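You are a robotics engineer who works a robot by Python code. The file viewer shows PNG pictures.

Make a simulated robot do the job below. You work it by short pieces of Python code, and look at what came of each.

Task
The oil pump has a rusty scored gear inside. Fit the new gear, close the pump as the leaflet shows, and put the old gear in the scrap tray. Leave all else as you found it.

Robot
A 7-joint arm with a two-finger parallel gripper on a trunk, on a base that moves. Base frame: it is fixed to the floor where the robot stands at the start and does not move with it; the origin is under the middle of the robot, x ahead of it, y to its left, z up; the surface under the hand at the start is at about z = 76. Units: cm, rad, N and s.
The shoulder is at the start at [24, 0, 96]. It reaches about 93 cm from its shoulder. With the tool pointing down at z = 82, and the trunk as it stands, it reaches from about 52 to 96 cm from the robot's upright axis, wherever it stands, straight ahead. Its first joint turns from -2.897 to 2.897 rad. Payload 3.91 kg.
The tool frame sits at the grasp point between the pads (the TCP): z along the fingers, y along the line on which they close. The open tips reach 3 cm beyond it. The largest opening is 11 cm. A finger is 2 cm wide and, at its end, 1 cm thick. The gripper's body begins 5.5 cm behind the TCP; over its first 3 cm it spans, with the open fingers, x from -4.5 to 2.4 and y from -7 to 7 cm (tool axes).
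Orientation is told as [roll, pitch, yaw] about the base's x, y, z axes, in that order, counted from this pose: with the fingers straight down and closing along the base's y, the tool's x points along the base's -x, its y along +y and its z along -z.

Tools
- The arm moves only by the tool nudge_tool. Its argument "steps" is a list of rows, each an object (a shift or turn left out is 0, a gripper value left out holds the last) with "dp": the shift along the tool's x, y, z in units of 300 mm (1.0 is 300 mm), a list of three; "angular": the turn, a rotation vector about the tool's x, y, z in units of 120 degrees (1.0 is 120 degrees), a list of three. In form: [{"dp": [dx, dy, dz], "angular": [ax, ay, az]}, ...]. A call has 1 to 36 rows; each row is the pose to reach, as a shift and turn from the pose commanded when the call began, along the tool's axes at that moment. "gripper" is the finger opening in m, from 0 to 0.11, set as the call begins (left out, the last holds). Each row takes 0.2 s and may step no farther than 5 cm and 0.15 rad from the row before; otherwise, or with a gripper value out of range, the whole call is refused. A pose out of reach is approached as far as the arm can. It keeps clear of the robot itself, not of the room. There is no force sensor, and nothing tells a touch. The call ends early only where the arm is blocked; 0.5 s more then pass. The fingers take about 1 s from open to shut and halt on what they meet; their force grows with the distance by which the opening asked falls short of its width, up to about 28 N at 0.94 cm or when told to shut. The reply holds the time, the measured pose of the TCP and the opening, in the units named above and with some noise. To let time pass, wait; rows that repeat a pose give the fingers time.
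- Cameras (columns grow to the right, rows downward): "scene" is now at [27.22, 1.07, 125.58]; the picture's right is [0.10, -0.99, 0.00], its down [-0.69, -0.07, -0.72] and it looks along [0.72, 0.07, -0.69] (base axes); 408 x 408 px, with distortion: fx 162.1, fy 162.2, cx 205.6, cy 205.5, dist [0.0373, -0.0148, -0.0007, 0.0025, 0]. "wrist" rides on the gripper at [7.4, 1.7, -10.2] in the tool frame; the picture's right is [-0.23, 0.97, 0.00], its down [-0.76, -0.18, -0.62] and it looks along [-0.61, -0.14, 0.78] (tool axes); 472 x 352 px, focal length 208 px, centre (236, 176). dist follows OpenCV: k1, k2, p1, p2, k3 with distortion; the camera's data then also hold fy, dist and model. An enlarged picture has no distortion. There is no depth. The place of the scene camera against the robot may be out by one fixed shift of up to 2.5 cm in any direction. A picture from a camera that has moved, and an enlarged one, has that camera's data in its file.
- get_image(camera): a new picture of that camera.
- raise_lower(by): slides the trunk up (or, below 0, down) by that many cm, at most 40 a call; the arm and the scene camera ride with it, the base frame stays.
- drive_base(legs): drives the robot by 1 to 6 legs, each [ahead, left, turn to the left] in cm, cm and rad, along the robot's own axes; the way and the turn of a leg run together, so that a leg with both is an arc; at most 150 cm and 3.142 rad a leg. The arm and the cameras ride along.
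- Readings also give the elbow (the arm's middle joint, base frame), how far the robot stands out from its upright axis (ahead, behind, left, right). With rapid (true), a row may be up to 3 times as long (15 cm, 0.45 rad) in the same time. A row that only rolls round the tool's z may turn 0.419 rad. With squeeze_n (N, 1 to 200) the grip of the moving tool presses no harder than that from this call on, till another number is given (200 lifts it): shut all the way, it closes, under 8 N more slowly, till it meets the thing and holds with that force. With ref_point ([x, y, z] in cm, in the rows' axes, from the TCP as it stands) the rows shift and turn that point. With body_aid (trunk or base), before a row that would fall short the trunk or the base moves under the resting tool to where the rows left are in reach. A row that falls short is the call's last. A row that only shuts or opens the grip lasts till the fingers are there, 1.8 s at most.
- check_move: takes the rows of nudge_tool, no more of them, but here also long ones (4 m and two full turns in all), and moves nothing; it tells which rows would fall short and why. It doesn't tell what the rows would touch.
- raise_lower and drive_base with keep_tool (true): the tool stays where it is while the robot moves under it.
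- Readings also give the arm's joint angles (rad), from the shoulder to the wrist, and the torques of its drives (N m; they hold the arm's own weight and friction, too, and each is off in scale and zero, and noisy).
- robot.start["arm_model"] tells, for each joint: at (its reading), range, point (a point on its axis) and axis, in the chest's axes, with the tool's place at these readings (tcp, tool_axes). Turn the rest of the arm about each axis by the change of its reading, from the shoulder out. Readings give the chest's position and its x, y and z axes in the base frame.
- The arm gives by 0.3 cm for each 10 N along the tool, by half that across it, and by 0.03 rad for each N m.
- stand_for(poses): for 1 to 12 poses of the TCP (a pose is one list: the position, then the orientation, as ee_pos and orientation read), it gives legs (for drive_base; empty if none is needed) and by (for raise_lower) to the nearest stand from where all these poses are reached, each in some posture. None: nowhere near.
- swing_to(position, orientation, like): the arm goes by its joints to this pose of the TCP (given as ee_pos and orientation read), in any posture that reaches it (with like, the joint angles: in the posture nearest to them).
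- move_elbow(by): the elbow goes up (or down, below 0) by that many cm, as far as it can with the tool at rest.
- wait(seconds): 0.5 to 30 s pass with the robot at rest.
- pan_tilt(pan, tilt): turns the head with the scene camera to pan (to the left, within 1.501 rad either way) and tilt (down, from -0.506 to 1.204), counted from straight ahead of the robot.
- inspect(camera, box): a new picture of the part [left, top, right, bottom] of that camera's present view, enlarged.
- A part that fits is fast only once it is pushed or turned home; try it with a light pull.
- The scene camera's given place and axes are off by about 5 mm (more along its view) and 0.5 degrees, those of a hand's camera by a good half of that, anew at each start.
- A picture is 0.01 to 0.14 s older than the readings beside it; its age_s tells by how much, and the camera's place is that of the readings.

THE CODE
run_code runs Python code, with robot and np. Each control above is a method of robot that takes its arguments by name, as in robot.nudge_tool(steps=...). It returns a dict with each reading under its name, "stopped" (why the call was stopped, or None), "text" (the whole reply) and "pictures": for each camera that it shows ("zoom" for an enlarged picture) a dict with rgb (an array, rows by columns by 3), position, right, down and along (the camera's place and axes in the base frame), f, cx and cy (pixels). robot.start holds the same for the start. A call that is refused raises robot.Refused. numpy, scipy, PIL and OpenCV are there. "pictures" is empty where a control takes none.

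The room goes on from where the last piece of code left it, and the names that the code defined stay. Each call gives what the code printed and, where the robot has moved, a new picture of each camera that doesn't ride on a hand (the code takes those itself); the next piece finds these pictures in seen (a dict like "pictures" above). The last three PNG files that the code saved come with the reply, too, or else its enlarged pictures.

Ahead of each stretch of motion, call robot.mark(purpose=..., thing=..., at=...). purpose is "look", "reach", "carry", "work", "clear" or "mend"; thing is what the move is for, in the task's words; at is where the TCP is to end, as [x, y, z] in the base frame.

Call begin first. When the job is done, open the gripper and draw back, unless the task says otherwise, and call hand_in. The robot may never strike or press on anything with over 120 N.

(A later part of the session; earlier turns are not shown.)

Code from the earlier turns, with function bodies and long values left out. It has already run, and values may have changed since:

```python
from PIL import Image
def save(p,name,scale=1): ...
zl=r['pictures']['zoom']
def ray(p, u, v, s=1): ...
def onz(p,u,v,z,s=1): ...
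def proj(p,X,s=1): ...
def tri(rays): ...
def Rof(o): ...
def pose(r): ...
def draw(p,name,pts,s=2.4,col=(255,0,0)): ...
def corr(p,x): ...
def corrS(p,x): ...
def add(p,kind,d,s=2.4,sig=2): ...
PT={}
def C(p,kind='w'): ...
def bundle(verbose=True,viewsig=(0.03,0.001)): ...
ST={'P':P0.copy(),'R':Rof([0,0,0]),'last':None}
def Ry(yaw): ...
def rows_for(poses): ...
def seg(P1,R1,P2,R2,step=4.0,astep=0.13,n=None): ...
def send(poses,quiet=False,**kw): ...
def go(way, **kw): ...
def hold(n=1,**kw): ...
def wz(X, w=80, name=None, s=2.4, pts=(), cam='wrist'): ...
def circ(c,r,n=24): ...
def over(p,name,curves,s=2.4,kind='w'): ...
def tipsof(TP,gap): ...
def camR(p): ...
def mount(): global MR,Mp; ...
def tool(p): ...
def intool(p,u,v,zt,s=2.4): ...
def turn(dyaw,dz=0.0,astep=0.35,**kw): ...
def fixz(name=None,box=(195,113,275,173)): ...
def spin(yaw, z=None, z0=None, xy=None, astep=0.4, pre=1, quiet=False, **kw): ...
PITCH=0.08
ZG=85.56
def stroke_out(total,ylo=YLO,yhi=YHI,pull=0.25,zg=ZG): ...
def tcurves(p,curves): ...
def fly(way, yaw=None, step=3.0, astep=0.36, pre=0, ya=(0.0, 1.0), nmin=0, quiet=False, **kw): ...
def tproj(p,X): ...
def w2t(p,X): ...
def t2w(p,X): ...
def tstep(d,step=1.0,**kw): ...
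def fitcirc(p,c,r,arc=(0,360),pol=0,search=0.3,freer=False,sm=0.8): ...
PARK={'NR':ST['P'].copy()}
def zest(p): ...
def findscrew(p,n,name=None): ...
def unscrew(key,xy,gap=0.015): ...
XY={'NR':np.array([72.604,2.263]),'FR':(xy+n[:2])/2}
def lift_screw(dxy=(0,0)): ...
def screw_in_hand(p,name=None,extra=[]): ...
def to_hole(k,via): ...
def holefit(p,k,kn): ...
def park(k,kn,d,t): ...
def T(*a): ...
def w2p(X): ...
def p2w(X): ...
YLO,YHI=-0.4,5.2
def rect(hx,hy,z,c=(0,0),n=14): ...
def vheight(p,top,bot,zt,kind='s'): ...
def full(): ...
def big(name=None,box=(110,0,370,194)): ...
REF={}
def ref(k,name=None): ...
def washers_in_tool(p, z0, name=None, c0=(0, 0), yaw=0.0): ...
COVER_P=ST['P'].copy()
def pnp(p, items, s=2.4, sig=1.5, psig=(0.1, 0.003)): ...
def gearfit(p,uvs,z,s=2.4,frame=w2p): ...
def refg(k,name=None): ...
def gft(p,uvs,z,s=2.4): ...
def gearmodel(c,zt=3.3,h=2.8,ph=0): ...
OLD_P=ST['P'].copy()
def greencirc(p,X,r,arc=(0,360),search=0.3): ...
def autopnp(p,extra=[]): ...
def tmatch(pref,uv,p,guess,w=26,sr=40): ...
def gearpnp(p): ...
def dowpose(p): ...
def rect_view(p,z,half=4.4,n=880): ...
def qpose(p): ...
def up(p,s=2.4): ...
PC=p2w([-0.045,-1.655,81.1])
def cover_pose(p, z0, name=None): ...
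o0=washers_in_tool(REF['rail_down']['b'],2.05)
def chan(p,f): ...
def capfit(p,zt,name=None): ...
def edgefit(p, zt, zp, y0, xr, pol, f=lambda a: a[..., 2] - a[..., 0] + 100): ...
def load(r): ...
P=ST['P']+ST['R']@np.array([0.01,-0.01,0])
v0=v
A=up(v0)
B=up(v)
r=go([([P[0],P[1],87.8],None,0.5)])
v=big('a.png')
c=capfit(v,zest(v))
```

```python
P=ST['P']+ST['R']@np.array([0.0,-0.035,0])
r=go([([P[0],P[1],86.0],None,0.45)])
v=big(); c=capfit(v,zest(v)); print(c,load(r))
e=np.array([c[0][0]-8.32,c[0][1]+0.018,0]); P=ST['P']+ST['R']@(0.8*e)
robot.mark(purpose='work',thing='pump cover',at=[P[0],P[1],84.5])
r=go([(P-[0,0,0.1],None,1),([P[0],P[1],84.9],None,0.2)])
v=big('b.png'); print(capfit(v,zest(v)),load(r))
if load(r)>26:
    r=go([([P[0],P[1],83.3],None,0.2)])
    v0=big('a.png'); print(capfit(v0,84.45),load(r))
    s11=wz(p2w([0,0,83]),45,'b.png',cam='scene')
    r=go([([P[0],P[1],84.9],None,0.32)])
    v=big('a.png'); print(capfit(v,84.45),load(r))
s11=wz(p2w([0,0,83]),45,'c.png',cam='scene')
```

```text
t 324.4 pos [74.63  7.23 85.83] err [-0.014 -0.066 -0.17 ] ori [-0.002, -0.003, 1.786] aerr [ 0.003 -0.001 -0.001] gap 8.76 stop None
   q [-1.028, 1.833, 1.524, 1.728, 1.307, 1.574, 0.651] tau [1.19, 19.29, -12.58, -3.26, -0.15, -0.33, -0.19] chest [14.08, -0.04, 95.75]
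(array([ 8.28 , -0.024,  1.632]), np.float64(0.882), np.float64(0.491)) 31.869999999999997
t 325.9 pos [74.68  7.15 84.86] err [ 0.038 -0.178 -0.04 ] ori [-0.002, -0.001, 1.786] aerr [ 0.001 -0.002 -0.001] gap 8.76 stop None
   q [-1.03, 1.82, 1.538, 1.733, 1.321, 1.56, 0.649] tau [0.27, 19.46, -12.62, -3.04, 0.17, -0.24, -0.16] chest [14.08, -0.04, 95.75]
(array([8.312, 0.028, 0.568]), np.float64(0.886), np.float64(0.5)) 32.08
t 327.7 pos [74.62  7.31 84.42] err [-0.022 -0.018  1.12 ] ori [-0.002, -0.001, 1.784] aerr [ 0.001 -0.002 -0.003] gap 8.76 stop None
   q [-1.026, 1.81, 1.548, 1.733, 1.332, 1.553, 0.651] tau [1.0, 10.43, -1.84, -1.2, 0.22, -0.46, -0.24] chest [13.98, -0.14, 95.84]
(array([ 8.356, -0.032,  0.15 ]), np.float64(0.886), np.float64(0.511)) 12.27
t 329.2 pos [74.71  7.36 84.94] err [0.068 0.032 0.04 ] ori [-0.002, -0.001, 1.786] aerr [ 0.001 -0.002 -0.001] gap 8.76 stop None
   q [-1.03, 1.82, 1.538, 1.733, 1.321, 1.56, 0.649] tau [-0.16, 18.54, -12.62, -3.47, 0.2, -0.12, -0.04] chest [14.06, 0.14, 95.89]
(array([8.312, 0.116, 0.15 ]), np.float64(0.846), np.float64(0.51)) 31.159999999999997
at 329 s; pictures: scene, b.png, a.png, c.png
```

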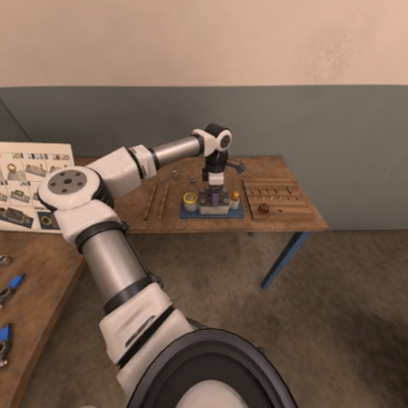

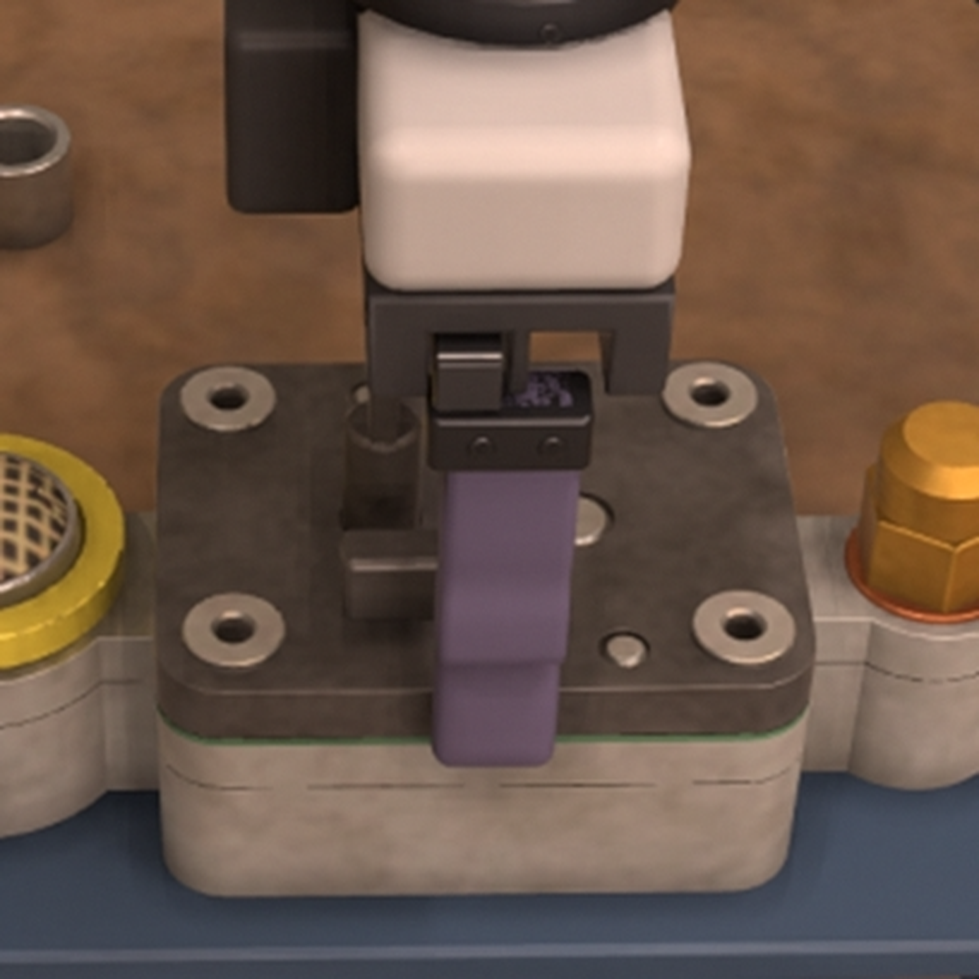

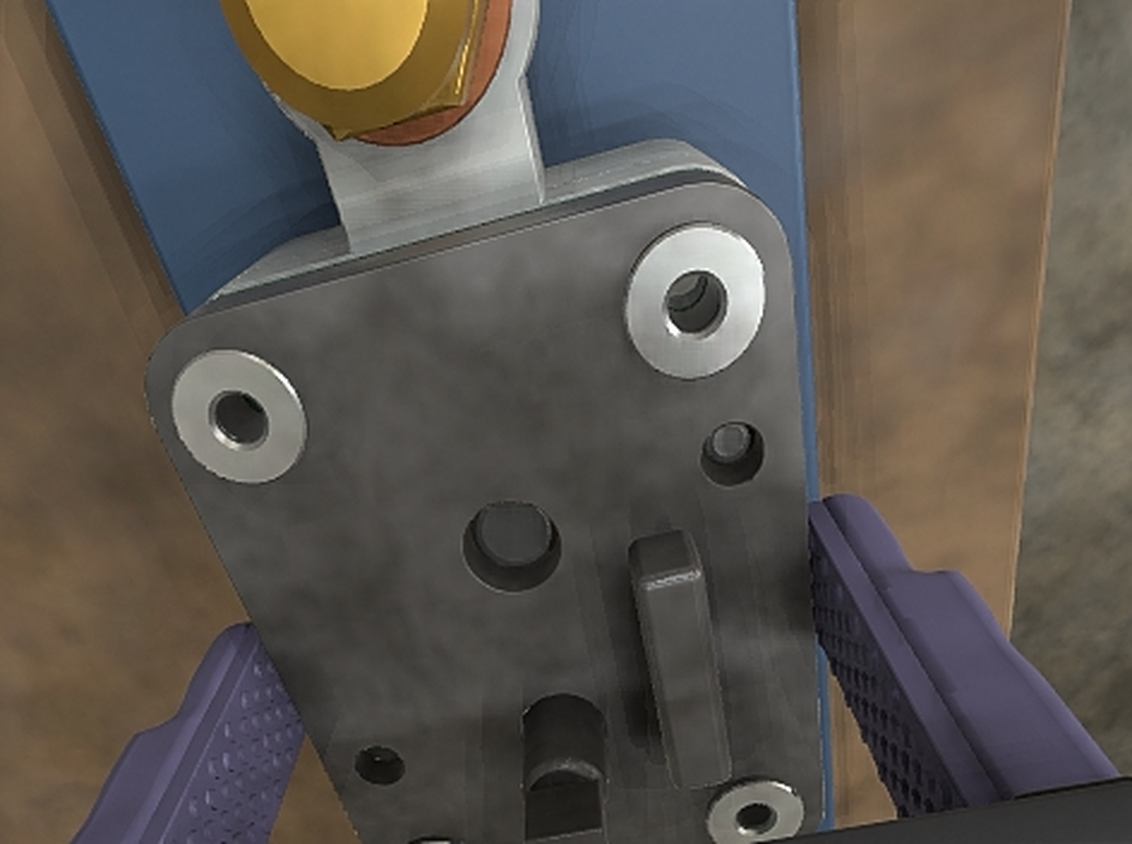

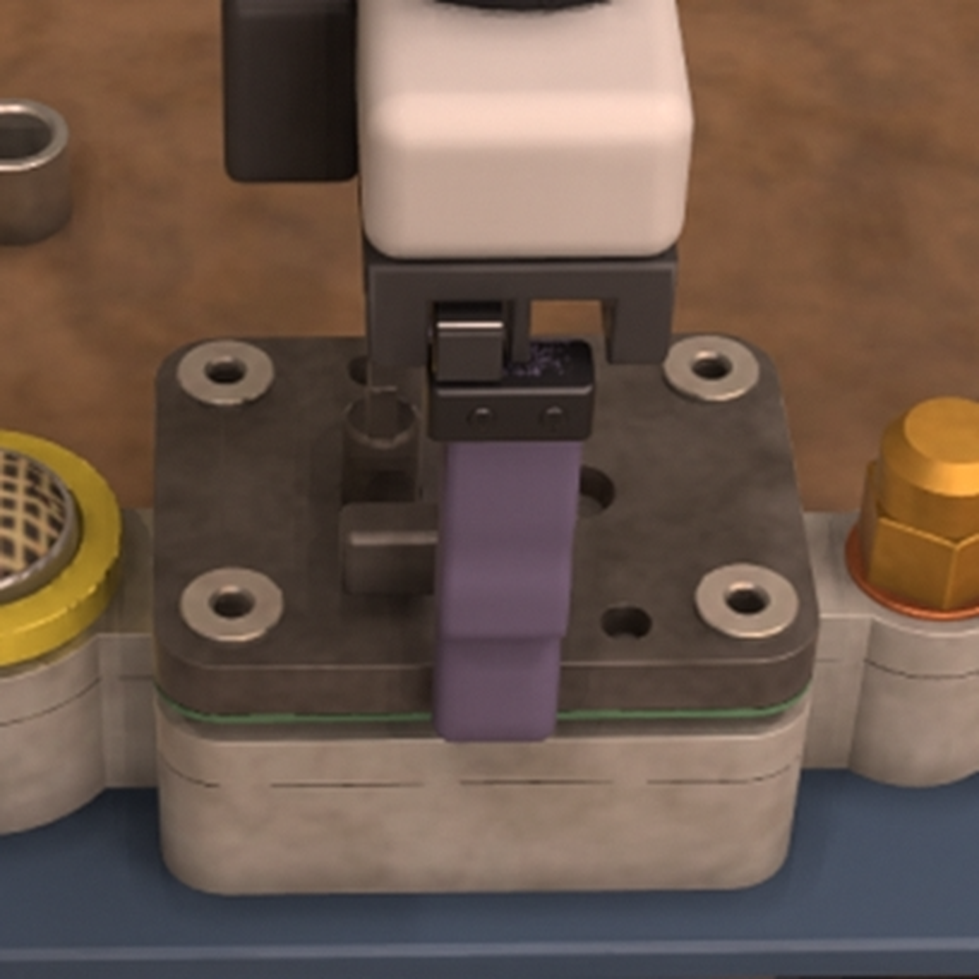

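```python
robot.mark(purpose='mend',thing='pump cover and gasket',at=[P[0],P[1],84.5])
P=ST['P']+ST['R']@np.array([0.0,0.02,0])
r=go([([P[0],P[1],87.8],None,0.6),([P[0],P[1],86.0],None,0.45)])
v=big(); c=capfit(v,zest(v)); print(c,load(r))
e=np.array([c[0][0]-8.325,c[0][1]+0.018,0]); P=ST['P']+ST['R']@(0.6*e)
robot.mark(purpose='work',thing='pump cover',at=[P[0],P[1],84.5])
r=go([(P-[0,0,0.1],None,1),([P[0],P[1],84.9],None,0.2)]); print(load(r))
def rise(pa,pb):
    # shift of the shaft's shoulder in the picture (px of the enlarged view), about 50 px per cm of height
    uv,m=tmatch(pa,(563,785),pb,(563,785),w=30,sr=30); uv2,m2=tmatch(pa,(512,545),pb,(512,545),w=30,sr=20); return uv-(563,785),round(m,2),uv2-(512,545),round(m2,2)
if load(r)>26:
    r=go([([P[0],P[1],83.4],None,0.2)]); v0=big(); print(load(r))
    r=go([([P[0],P[1],84.45],None,0.27)]); v1_=big(); print(load(r),rise(v0,v1_))
    r=go([([P[0],P[1],84.63],None,0.09)]); v=big('a.png'); print(load(r),rise(v0,v))
    A=up(v0); B=up(v); Image.fromarray(np.dstack([A[...,1],B[...,1],B[...,1]])).save('b.png')
s11=wz(p2w([0,0,83]),45,'c.png',cam='scene')
```

```text
t 331.7 pos [74.58  7.31 85.98] err [-0.042 -0.014 -0.02 ] ori [-0.004, -0.001, 1.786] aerr [ 0.002 -0.004 -0.001] gap 8.76 stop None
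   q [-1.031, 1.834, 1.522, 1.73, 1.307, 1.574, 0.651] tau [0.23, 18.38, -12.03, -2.75, -0.13, 0.18, -0.05] chest [14.05, 0.14, 95.89]
(array([ 8.336, -0.08 ,  1.744]), np.float64(0.89), np.float64(0.495)) 30.409999999999997
t 333.3 pos [74.69  7.23 84.84] err [ 0.03  -0.095 -0.06 ] ori [-0.002, -0.001, 1.786] aerr [ 0.001 -0.002 -0.001] gap 8.76 stop None
   q [-1.03, 1.82, 1.539, 1.735, 1.323, 1.56, 0.649] tau [0.69, 18.86, -12.33, -3.3, 0.0, -0.05, 0.06] chest [14.04, 0.13, 95.89]
31.189999999999998
t 335.1 pos [74.65  7.27 84.28] err [-0.01  -0.055  0.88 ] ori [-0.002, -0.001, 1.786] aerr [ 0.001 -0.002 -0.001] gap 8.76 stop None
   q [-1.026, 1.812, 1.548, 1.733, 1.33, 1.553, 0.649] tau [1.04, 11.61, -2.65, -1.29, 0.25, -0.36, -0.08] chest [13.95, -0.07, 95.96]
14.26
t 336.1 pos [74.66  7.27 84.28] err [-0.    -0.055 -0.17 ] ori [-0.002, -0.001, 1.784] aerr [ 0.001 -0.002 -0.003] gap 8.76 stop None
   q [-1.03, 1.813, 1.545, 1.737, 1.328, 1.553, 0.649] tau [-0.39, 18.64, -11.2, -2.08, -0.38, 0.47, -0.25] chest [13.92, 0.03, 95.84]
29.84 (array([0., 0.]), 0.98, array([0., 0.]), 0.93)
t 336.6 pos [74.66  7.27 84.29] err [-0.    -0.055 -0.34 ] ori [-0.002, -0.001, 1.784] aerr [ 0.001 -0.002 -0.003] gap 8.76 stop None
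   q [-1.03, 1.815, 1.545, 1.737, 1.328, 1.553, 0.649] tau [0.21, 20.97, -15.03, -3.82, 0.05, -0.1, -0.05] chest [13.92, 0.02, 95.85]
36.0 (array([0., 0.]), 0.98, array([0., 0.]), 0.89)
at 337 s; pictures: scene, a.png, b.png, c.png
```

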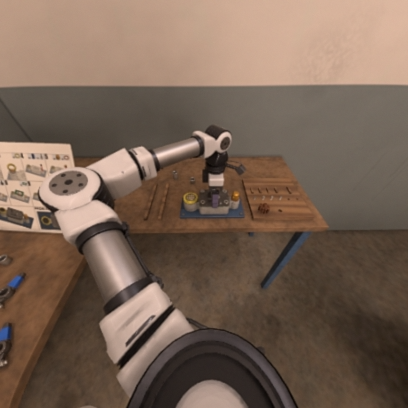

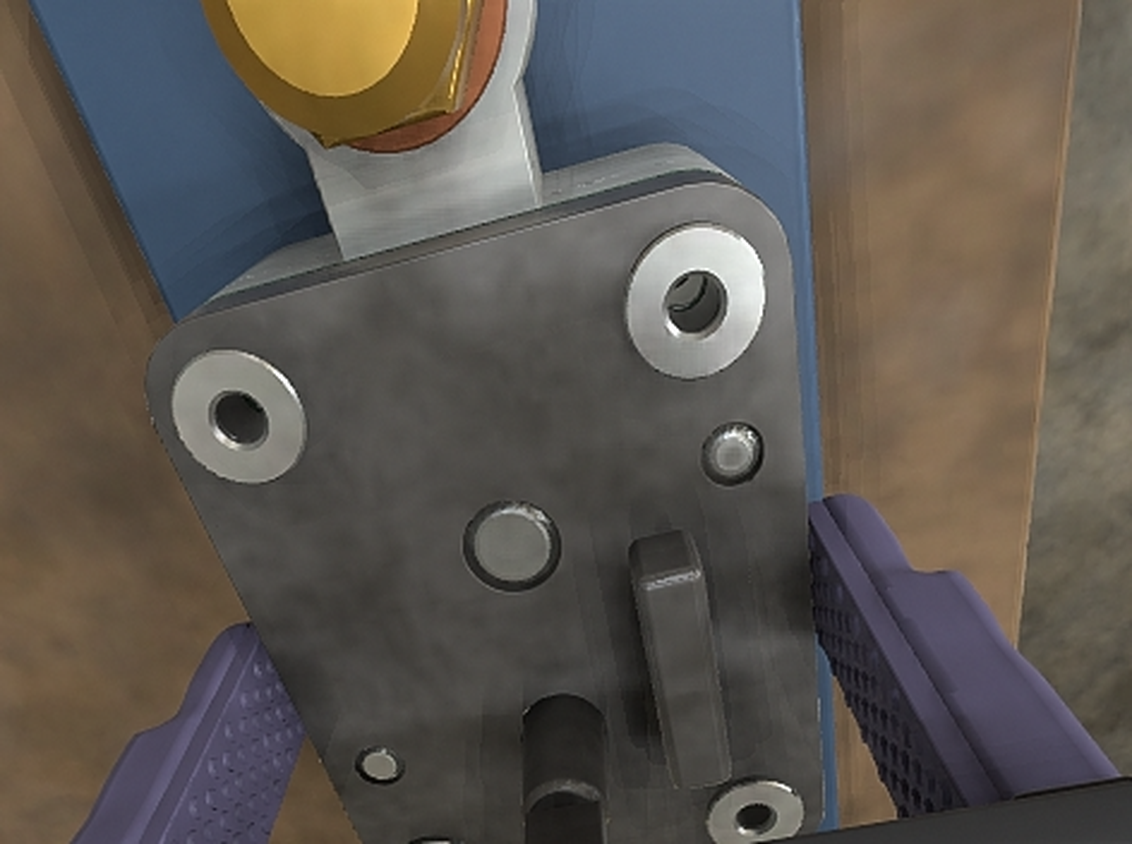

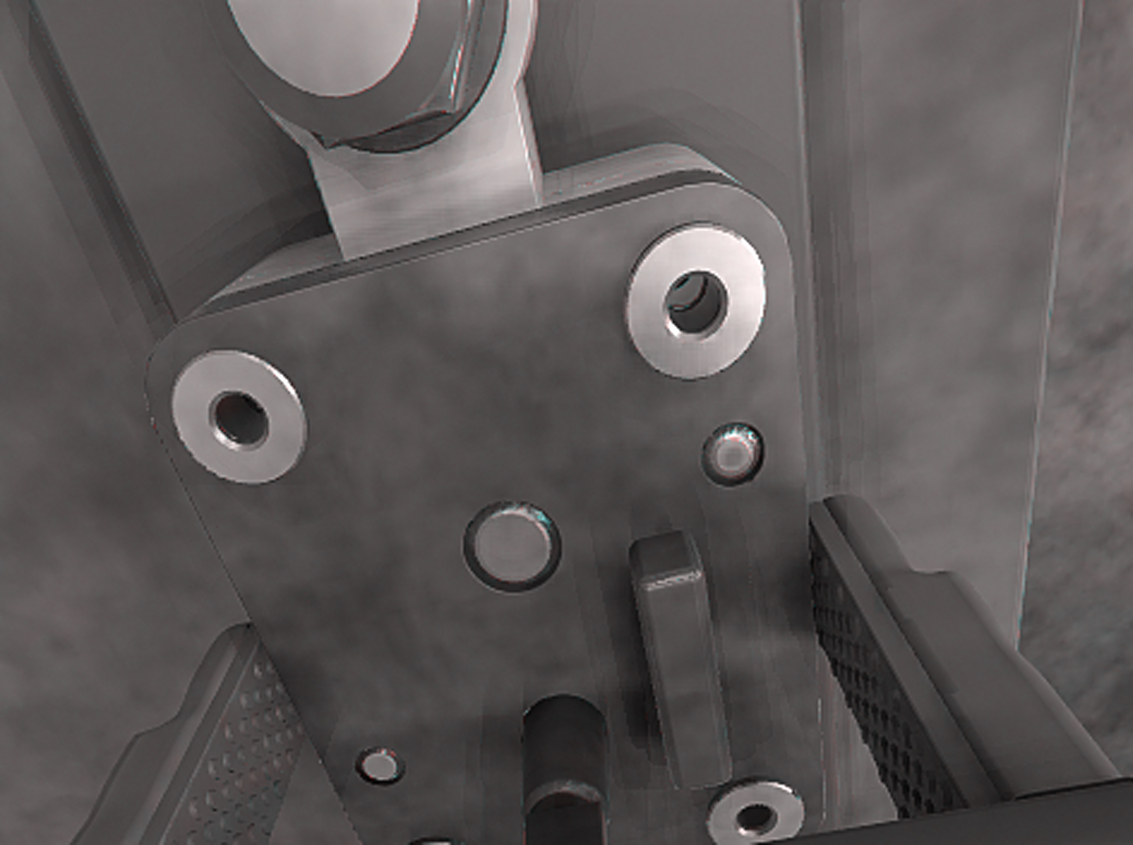

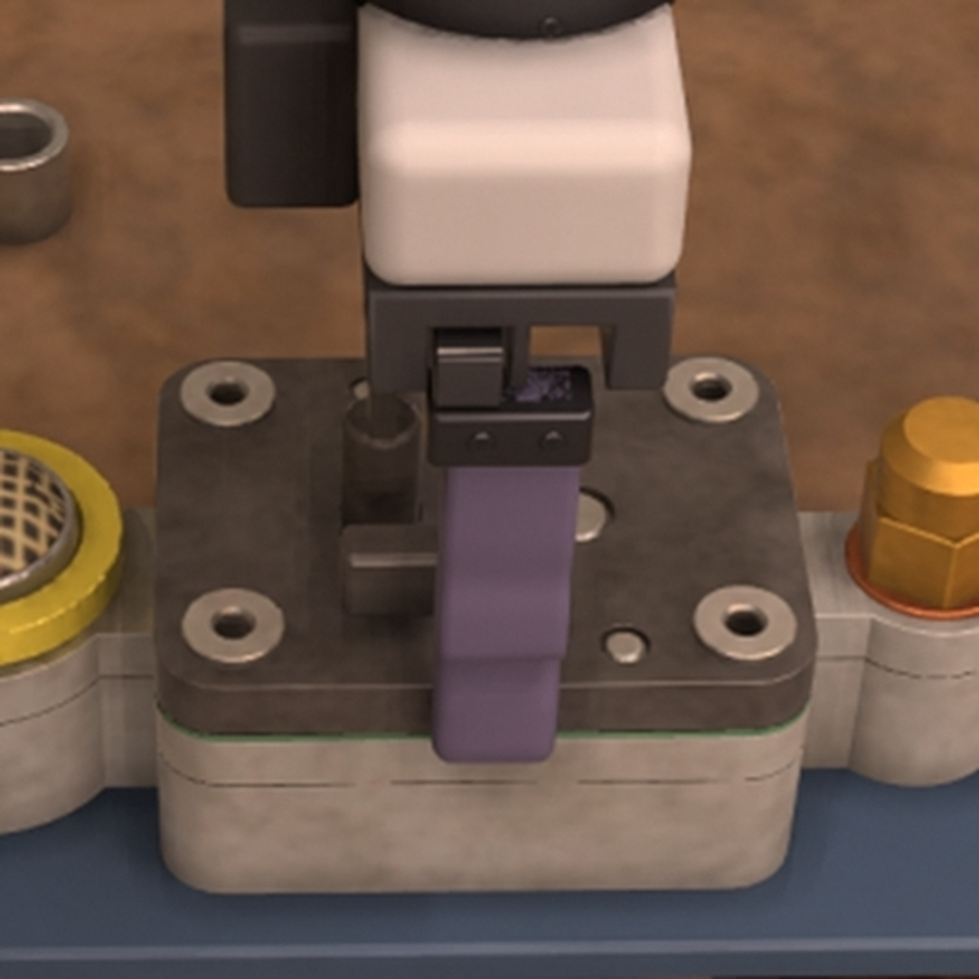

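```python
r=robot.get_image(camera='scene')
p=r['pictures']['scene']
from PIL import Image
Image.fromarray(p['rgb']).resize((1224,1224),Image.LANCZOS).save('/tmp/s0.png')
print(r['text'][:1500])
import inspect as _i
```

```text
taken
at 337 s; pictures: s0.png
```

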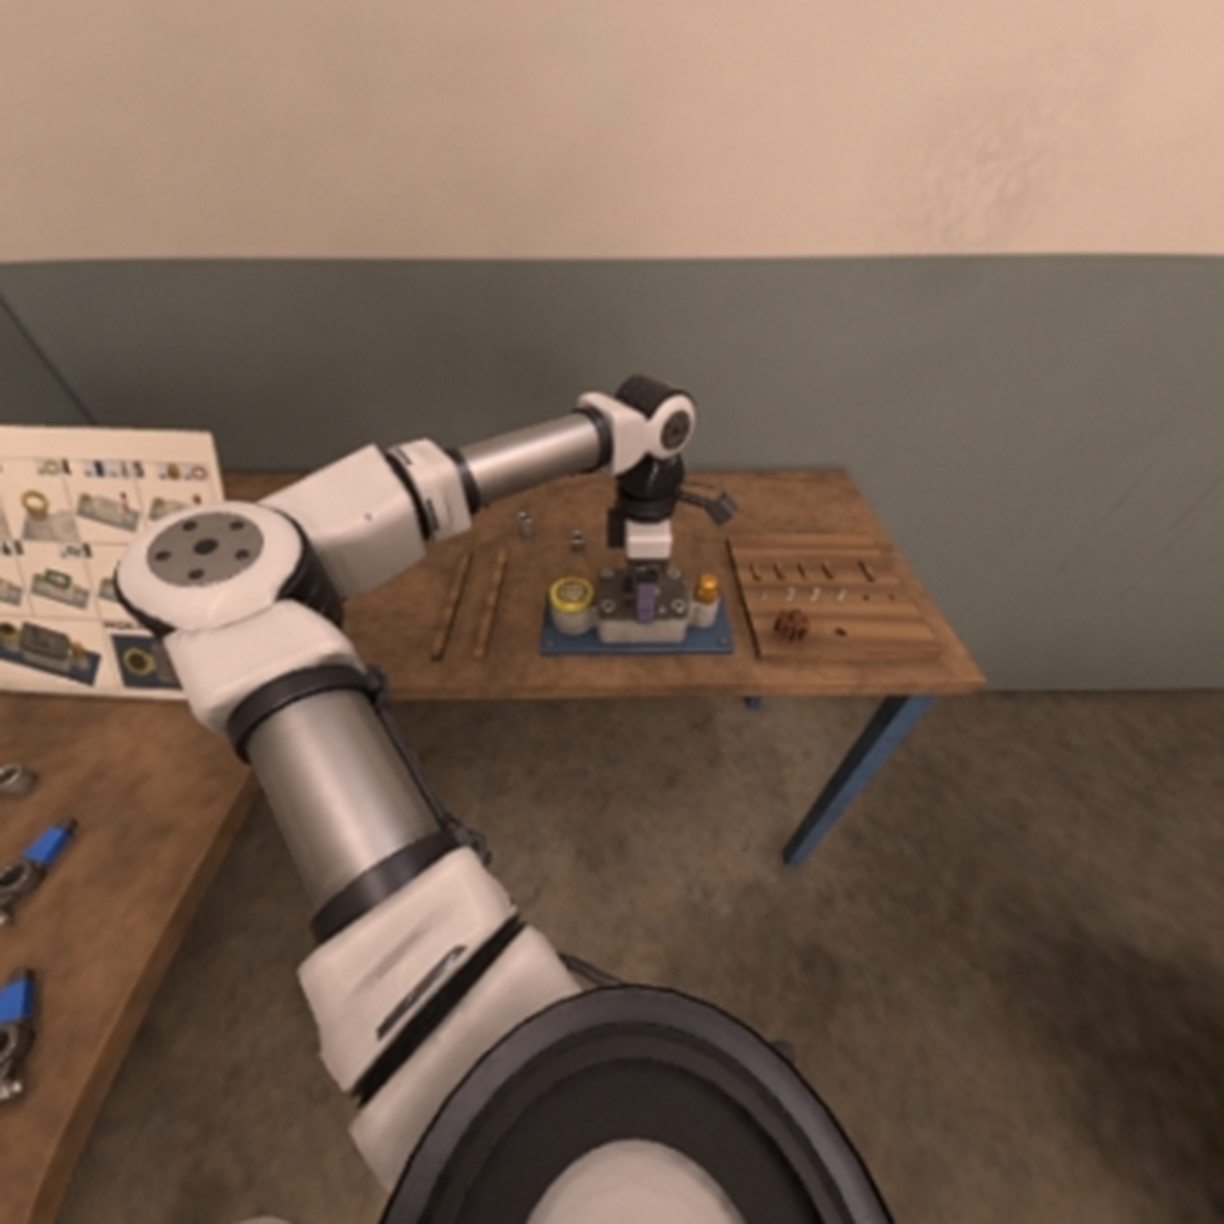

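```python
import os,glob
fs=sorted(glob.glob('/tmp/*.png')+glob.glob('*.png'),key=os.path.getmtime)
print(os.getcwd(),len(fs)); print([ (f,Image.open(f).size) for f in fs[:60]])
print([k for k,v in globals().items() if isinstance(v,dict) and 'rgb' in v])
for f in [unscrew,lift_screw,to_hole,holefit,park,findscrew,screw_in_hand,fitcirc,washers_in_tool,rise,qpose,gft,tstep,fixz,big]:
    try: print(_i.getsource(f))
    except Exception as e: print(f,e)
```

```text
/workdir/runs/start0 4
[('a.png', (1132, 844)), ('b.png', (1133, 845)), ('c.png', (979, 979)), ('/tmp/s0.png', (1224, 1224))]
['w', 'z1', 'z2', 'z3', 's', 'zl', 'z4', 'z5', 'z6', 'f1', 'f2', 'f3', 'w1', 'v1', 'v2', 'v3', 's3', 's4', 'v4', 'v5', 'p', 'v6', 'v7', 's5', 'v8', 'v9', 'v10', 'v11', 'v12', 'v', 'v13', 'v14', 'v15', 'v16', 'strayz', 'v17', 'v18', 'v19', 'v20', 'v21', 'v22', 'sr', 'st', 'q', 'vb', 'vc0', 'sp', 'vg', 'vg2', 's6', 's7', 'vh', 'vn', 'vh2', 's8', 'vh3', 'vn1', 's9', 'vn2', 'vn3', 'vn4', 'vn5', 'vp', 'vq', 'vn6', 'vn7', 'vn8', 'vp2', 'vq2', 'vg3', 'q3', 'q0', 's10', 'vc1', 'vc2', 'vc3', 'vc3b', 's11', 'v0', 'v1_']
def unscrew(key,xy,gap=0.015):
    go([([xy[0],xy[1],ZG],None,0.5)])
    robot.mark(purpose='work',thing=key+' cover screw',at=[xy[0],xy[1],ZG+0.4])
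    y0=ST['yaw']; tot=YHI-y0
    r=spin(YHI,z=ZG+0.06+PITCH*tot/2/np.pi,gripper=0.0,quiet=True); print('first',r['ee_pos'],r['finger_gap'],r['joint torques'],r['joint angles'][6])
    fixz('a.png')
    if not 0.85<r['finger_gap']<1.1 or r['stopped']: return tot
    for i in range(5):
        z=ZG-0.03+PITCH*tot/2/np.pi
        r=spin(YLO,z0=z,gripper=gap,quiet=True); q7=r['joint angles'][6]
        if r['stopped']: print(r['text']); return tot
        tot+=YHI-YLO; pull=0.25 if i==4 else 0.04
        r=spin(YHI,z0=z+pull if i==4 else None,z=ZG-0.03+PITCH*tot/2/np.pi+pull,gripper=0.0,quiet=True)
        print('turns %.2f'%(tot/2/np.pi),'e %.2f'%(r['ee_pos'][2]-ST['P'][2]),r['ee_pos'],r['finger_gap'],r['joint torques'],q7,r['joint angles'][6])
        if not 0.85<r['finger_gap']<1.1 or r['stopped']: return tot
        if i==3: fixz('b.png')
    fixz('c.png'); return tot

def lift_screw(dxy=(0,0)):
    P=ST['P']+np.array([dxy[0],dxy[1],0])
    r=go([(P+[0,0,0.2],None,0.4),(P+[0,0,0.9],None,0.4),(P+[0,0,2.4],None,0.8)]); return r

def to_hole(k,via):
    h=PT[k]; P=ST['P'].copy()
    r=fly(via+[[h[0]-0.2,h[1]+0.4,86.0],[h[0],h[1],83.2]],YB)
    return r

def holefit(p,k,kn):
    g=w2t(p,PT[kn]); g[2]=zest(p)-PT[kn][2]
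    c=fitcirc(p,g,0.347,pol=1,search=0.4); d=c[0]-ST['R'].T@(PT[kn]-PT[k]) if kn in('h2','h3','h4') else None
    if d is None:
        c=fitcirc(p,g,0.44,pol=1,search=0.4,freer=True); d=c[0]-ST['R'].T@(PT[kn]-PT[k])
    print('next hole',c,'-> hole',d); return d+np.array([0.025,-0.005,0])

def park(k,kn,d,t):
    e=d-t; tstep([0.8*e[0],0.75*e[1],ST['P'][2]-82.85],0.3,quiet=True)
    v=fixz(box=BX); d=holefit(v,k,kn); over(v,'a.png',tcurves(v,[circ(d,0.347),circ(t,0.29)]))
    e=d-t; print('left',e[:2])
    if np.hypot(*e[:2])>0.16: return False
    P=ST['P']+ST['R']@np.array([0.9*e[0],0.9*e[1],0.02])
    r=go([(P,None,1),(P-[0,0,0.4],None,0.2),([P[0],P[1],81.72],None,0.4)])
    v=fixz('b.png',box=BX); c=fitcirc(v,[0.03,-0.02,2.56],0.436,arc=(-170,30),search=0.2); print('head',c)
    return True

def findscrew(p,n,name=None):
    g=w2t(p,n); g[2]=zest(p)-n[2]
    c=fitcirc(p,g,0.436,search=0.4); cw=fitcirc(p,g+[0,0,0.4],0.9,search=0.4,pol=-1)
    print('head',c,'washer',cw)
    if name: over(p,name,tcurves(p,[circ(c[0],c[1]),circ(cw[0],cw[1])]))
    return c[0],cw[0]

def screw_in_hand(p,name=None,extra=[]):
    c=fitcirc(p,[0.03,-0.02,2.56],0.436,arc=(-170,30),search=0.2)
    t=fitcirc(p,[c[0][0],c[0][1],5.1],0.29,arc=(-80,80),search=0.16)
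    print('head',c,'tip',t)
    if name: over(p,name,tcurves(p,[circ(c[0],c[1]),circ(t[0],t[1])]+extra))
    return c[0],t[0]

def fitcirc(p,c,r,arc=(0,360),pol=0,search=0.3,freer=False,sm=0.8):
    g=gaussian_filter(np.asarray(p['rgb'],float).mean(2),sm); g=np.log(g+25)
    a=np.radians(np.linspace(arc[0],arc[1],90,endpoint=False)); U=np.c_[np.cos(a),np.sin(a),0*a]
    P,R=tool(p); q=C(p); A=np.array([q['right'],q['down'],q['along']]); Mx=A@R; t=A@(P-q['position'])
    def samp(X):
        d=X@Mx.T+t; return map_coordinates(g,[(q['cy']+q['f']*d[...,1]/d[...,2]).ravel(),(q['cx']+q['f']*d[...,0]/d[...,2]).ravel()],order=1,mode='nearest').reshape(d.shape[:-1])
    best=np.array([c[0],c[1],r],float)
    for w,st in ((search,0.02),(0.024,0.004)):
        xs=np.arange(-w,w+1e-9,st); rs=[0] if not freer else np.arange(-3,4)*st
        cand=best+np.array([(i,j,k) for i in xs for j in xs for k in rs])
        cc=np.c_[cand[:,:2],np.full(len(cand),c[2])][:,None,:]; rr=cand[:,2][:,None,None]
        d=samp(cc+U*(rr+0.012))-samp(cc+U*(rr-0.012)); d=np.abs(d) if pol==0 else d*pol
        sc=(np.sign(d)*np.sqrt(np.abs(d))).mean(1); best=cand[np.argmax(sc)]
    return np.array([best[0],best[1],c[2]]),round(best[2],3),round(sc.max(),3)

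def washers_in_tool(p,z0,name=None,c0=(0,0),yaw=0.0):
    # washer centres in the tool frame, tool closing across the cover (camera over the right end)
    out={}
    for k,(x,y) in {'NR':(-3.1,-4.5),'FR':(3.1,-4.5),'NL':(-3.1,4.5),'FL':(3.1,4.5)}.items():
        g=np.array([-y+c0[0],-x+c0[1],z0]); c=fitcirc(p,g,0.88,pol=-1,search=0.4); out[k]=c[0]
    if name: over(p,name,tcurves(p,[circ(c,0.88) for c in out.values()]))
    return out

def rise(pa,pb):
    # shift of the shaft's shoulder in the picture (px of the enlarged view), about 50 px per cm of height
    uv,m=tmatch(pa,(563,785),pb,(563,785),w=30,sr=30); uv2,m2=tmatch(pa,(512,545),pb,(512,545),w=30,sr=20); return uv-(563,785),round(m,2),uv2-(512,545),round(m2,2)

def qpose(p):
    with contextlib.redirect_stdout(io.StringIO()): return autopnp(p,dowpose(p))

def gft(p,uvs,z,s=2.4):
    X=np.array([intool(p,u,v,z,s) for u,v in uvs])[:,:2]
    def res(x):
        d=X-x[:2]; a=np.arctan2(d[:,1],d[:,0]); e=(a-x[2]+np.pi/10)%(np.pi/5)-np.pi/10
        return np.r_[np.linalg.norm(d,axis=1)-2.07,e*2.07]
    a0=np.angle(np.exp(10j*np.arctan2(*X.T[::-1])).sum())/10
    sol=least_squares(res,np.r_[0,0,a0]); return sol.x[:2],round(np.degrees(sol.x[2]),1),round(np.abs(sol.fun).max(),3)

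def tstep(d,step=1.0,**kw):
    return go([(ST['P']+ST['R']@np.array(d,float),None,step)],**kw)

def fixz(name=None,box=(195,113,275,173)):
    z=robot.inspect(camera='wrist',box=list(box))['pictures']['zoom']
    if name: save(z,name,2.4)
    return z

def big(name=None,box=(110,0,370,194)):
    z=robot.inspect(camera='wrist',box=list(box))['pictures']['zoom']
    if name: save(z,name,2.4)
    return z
at 337 s; pictures: none, as the robot has not moved
```

```python
for k in ['z1','z2','z3','zl','z4','z5','z6','s','w']:
    v=globals()[k]; print(k,np.asarray(v['rgb']).shape,v.get('f'))
ims=[Image.fromarray(np.asarray(globals()[k]['rgb'])).resize((600,600),Image.LANCZOS) for k in ['z1','z2','z3','z4','z5','z6']]
M=Image.new('RGB',(1800,1200))
for i,im in enumerate(ims): M.paste(im,((i%3)*600,(i//3)*600))
M.save('a.png')
Image.fromarray(np.asarray(zl['rgb'])).resize((1200,1200),Image.LANCZOS).save('b.png')
```

```text
z1 (408, 408, 3) 946.2
z2 (408, 408, 3) 830.0
z3 (352, 472, 3) 563.2
zl (408, 408, 3) 663.4
z4 (352, 472, 3) 861.4
z5 (408, 408, 3) 1474.1
z6 (352, 472, 3) 697.3
s (408, 408, 3) 1656.4
w (352, 472, 3) 208.0
at 337 s; pictures: a.png, b.png
```

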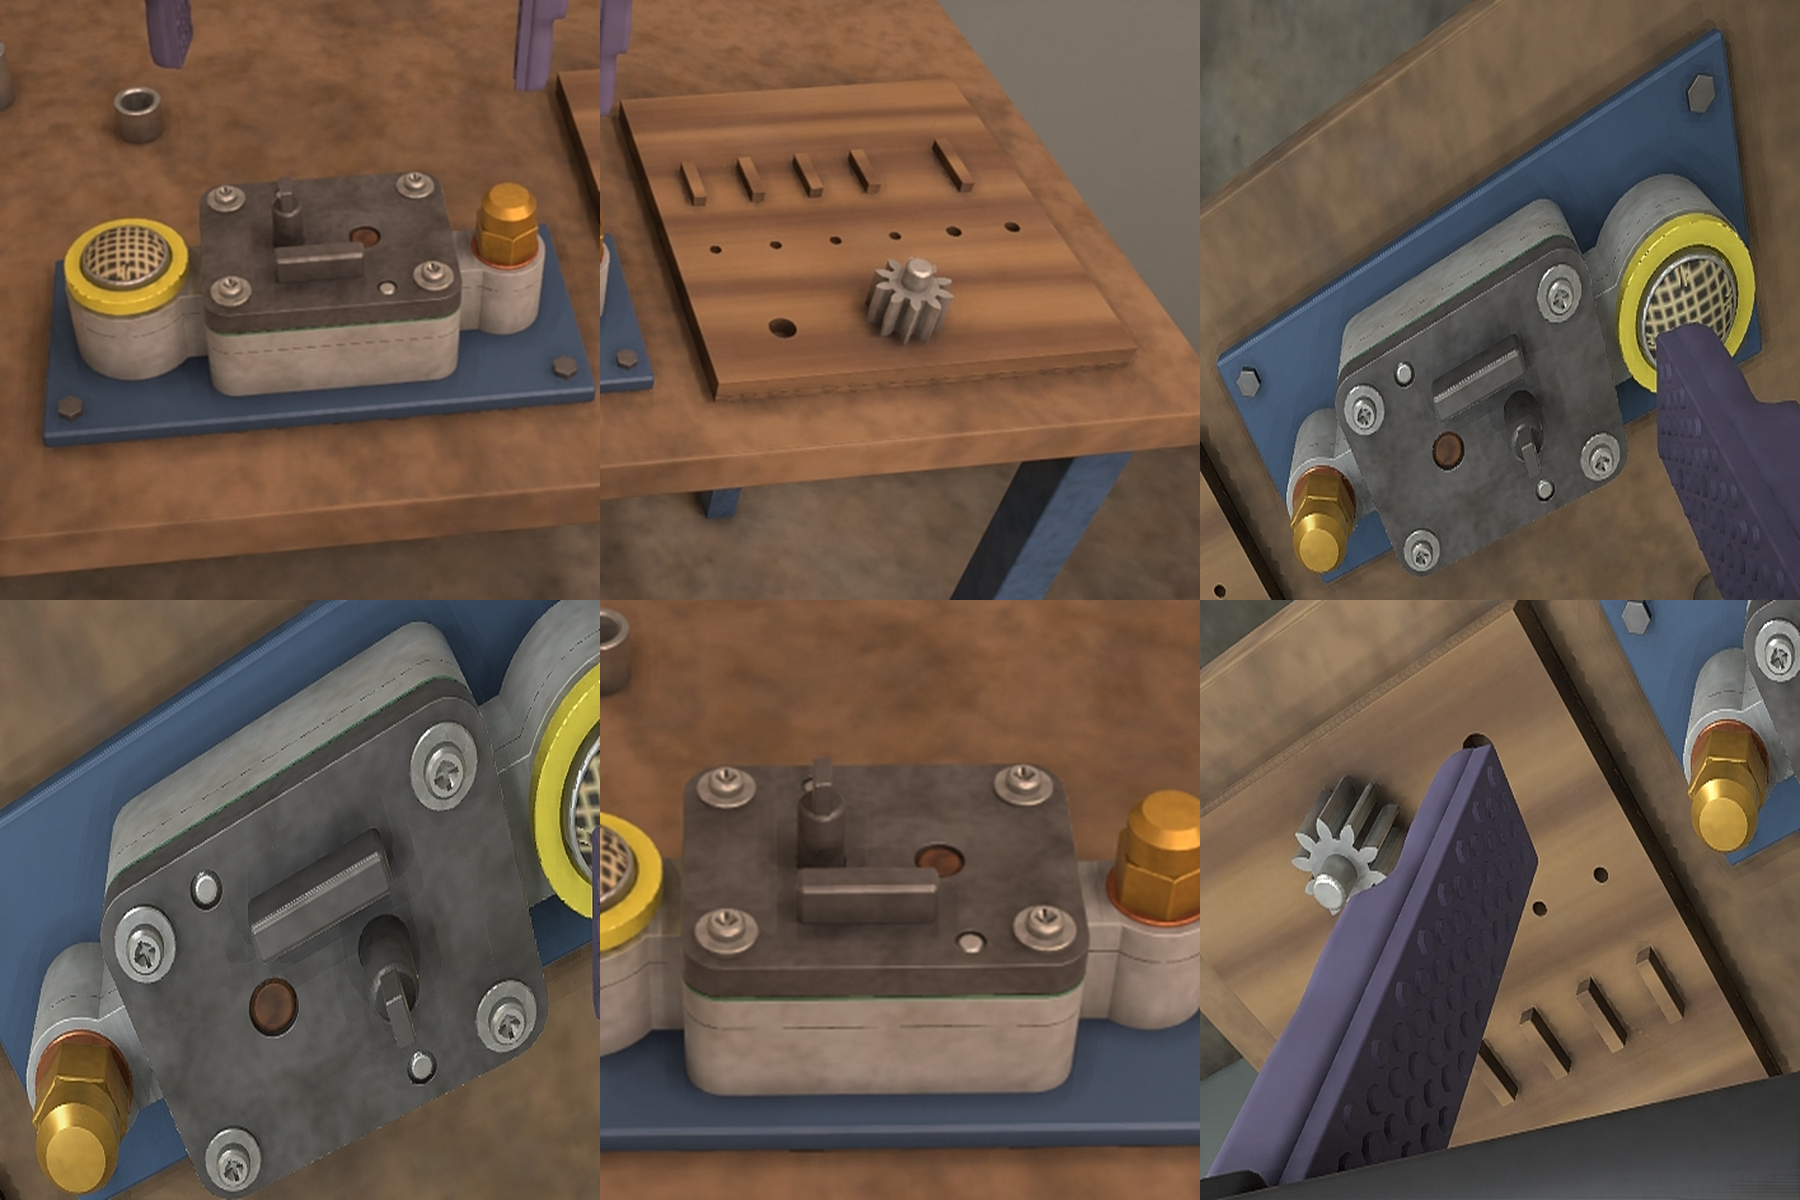

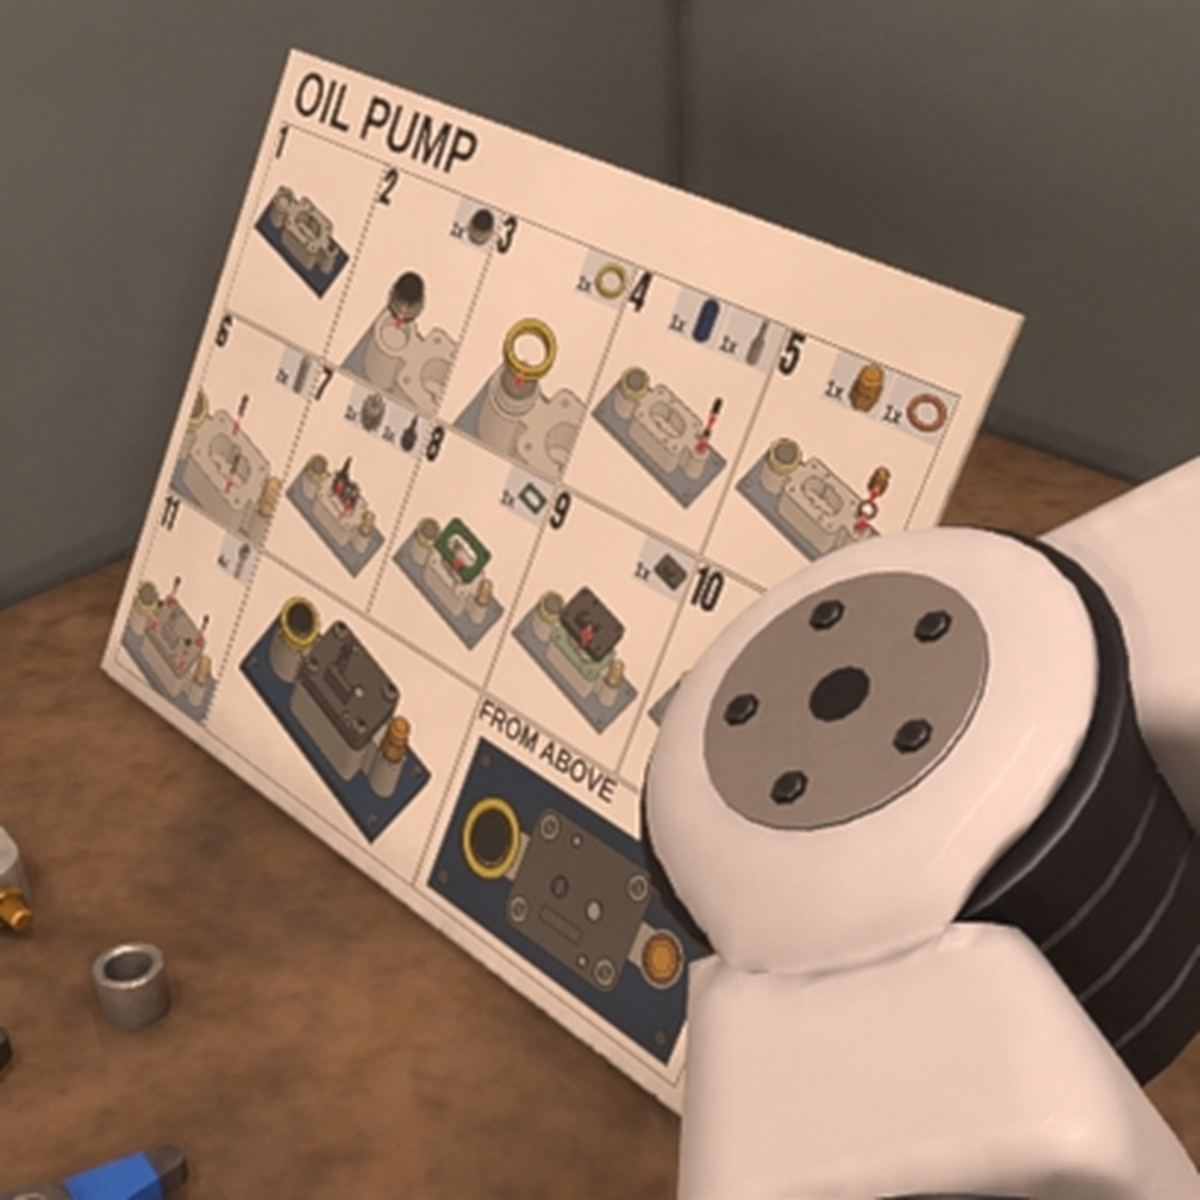

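```python
print(ST['P'],ST['yaw'],COVER_P,OLD_P,PARK,XY,PT,PC,o0,YLO,YHI,ZG,PITCH)
print(ST['last']['text'])
v=robot.get_image(camera='wrist')['pictures']['wrist']; save(v,'a.png',2.4)
s=wz(p2w([0,0,82]),60,'b.png',cam='scene')
```

```text
[74.66   7.325 84.63 ] 1.7868909160689443 [69.535 30.645 80.295] [ 75.372 -12.413  83.85 ] {'NR': array([81.186, -9.09 , 81.62 ]), 'FR': array([ 81.913, -12.668,  81.72 ]), 'FL': array([ 82.936, -16.109,  81.72 ]), 'NL': array([ 83.537, -19.605,  81.72 ])} {'NR': array([72.604,  2.263]), 'FR': array([78.6  ,  3.599]), 'FL': array([76.72, 12.39]), 'NL': array([70.72, 11.08])} {'FL': array([76.706, 12.425, 82.882]), 'FR': array([78.644,  3.632, 82.882]), 'NL': array([70.66 , 11.093, 82.882]), 'NR': array([72.597,  2.298, 82.883]), 'boltL': array([67.585, 18.302, 77.243]), 'boltR': array([72.514, -4.098, 77.242]), 'cap': array([76.324, -0.795, 84.242]), 'dowF': array([77.604,  9.854, 82.152]), 'dowN': array([71.866,  4.287, 82.155]), 'idler': array([75.005,  5.661, 82.187]), 'gear': array([ 76.814, -18.997,  81.505]), 'h1': array([81.358, -9.154, 77.47 ]), 'h2': array([ 82.137, -12.67 ,  77.471]), 'h3': array([ 82.917, -16.181,  77.469]), 'h4': array([ 83.698, -19.713,  77.47 ]), 'h5': array([ 84.473, -23.229,  77.469]), 'h6': array([ 85.245, -26.747,  77.47 ]), 'hg': array([ 75.414, -12.489,  77.47 ]), 'boltFR': array([81.298, -2.143, 77.242]), 'wNR': array([72.572,  2.295, 82.468]), 'bc': array([71.034, -8.849, 77.47 ]), 'gFL': array([76.742, 12.47 , 81.021]), 'gNL': array([70.657, 11.127, 81.021]), 'gNR': array([72.63 ,  2.309, 81.021]), 'pD': array([74.327,  9.109, 81.022]), 'pI': array([75.111,  5.697, 81.022])} [74.97   5.675 81.1  ] {'NR': array([4.452, 3.1  , 2.05 ]), 'FR': array([ 4.44 , -3.144,  2.05 ]), 'NL': array([-4.496,  3.096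,  2.05 ]), 'FL': array([-4.592, -3.132,  2.05 ])} -0.4 5.2 85.56 0.08
t: 336.6
ee_pos: [74.66, 7.27, 84.29]
orientation: [-0.002, -0.001, 1.784]
finger_gap: 8.76
joint angles: [-1.03, 1.815, 1.545, 1.737, 1.328, 1.553, 0.649]
joint torques: [0.21, 20.97, -15.03, -3.82, 0.05, -0.1, -0.05]
elbow: [44.98, 27.93, 104.67]
joints allow a turn about the tool's z of: [2.269, -3.665]
trunk travel left (down, up): [-47.5, 20.7]
robot x, y, heading: [-0.05, 0.31, 0.001]
stands out: [80.7, 34.0, 35.5, 34.0]
chest position: [13.92, 0.02, 95.85]
chest axes: [[1.0, 0.0, -0.0009], [0.0, 1.0, -0.0001], [0.0009, 0.0001, 1.0]]
head pan, tilt: [0.199, 0.798]
at 337 s; pictures: a.png, b.png
```

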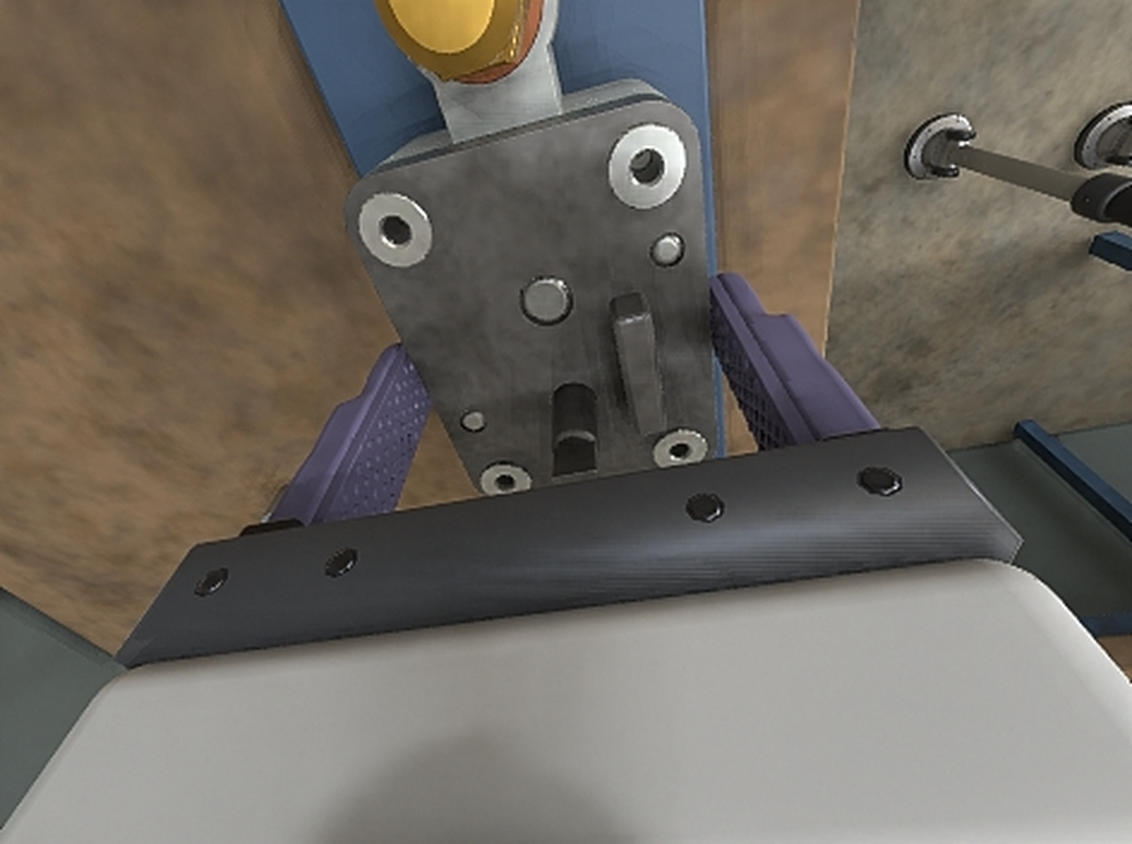

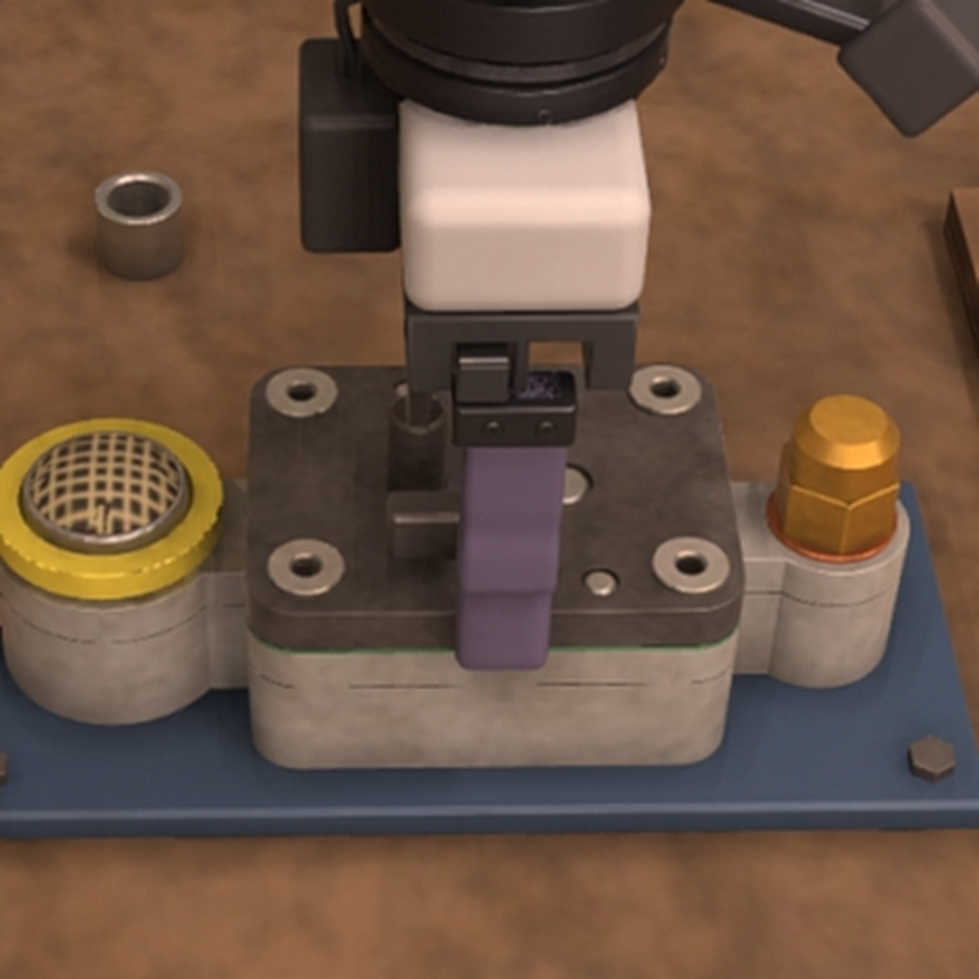

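```python
robot.mark(purpose='mend',thing='pump cover',at=list(COVER_P+[0,0,0.1]))
P=ST['P'].copy()
r=go([(P+[0,0,0.6],None,0.1),(P+[0,0,1.6],None,0.34),(P+[0,0,6.2],None,1.0)])
print(load(r))
v=robot.get_image(camera='wrist')['pictures']['wrist']; save(v,'a.png',2.4)
s=wz(p2w([0,0,84]),70,'b.png',cam='scene')
vz=big(box=(130,20,330,220)); print(washers_in_tool(vz,2.05,'c.png'))
```

```text
t 339.9 pos [74.56  7.22 90.99] err [-0.1   -0.105  0.16 ] ori [-0.002, -0.001, 1.786] aerr [ 0.001 -0.002 -0.001] gap 8.76 stop None
   q [-1.025, 1.892, 1.456, 1.677, 1.239, 1.644, 0.672] tau [0.41, 18.49, -11.93, -4.16, 0.1, -0.2, -0.07] chest [13.92, 0.02, 95.87]
30.419999999999998
{'NR': array([4.452, 3.116, 2.05 ]), 'FR': array([ 4.448, -3.14 ,  2.05 ]), 'NL': array([-4.524,  3.1  ,  2.05 ]), 'FL': array([-4.62 , -3.148,  2.05 ])}
at 340 s; pictures: scene, a.png, b.png, c.png
```

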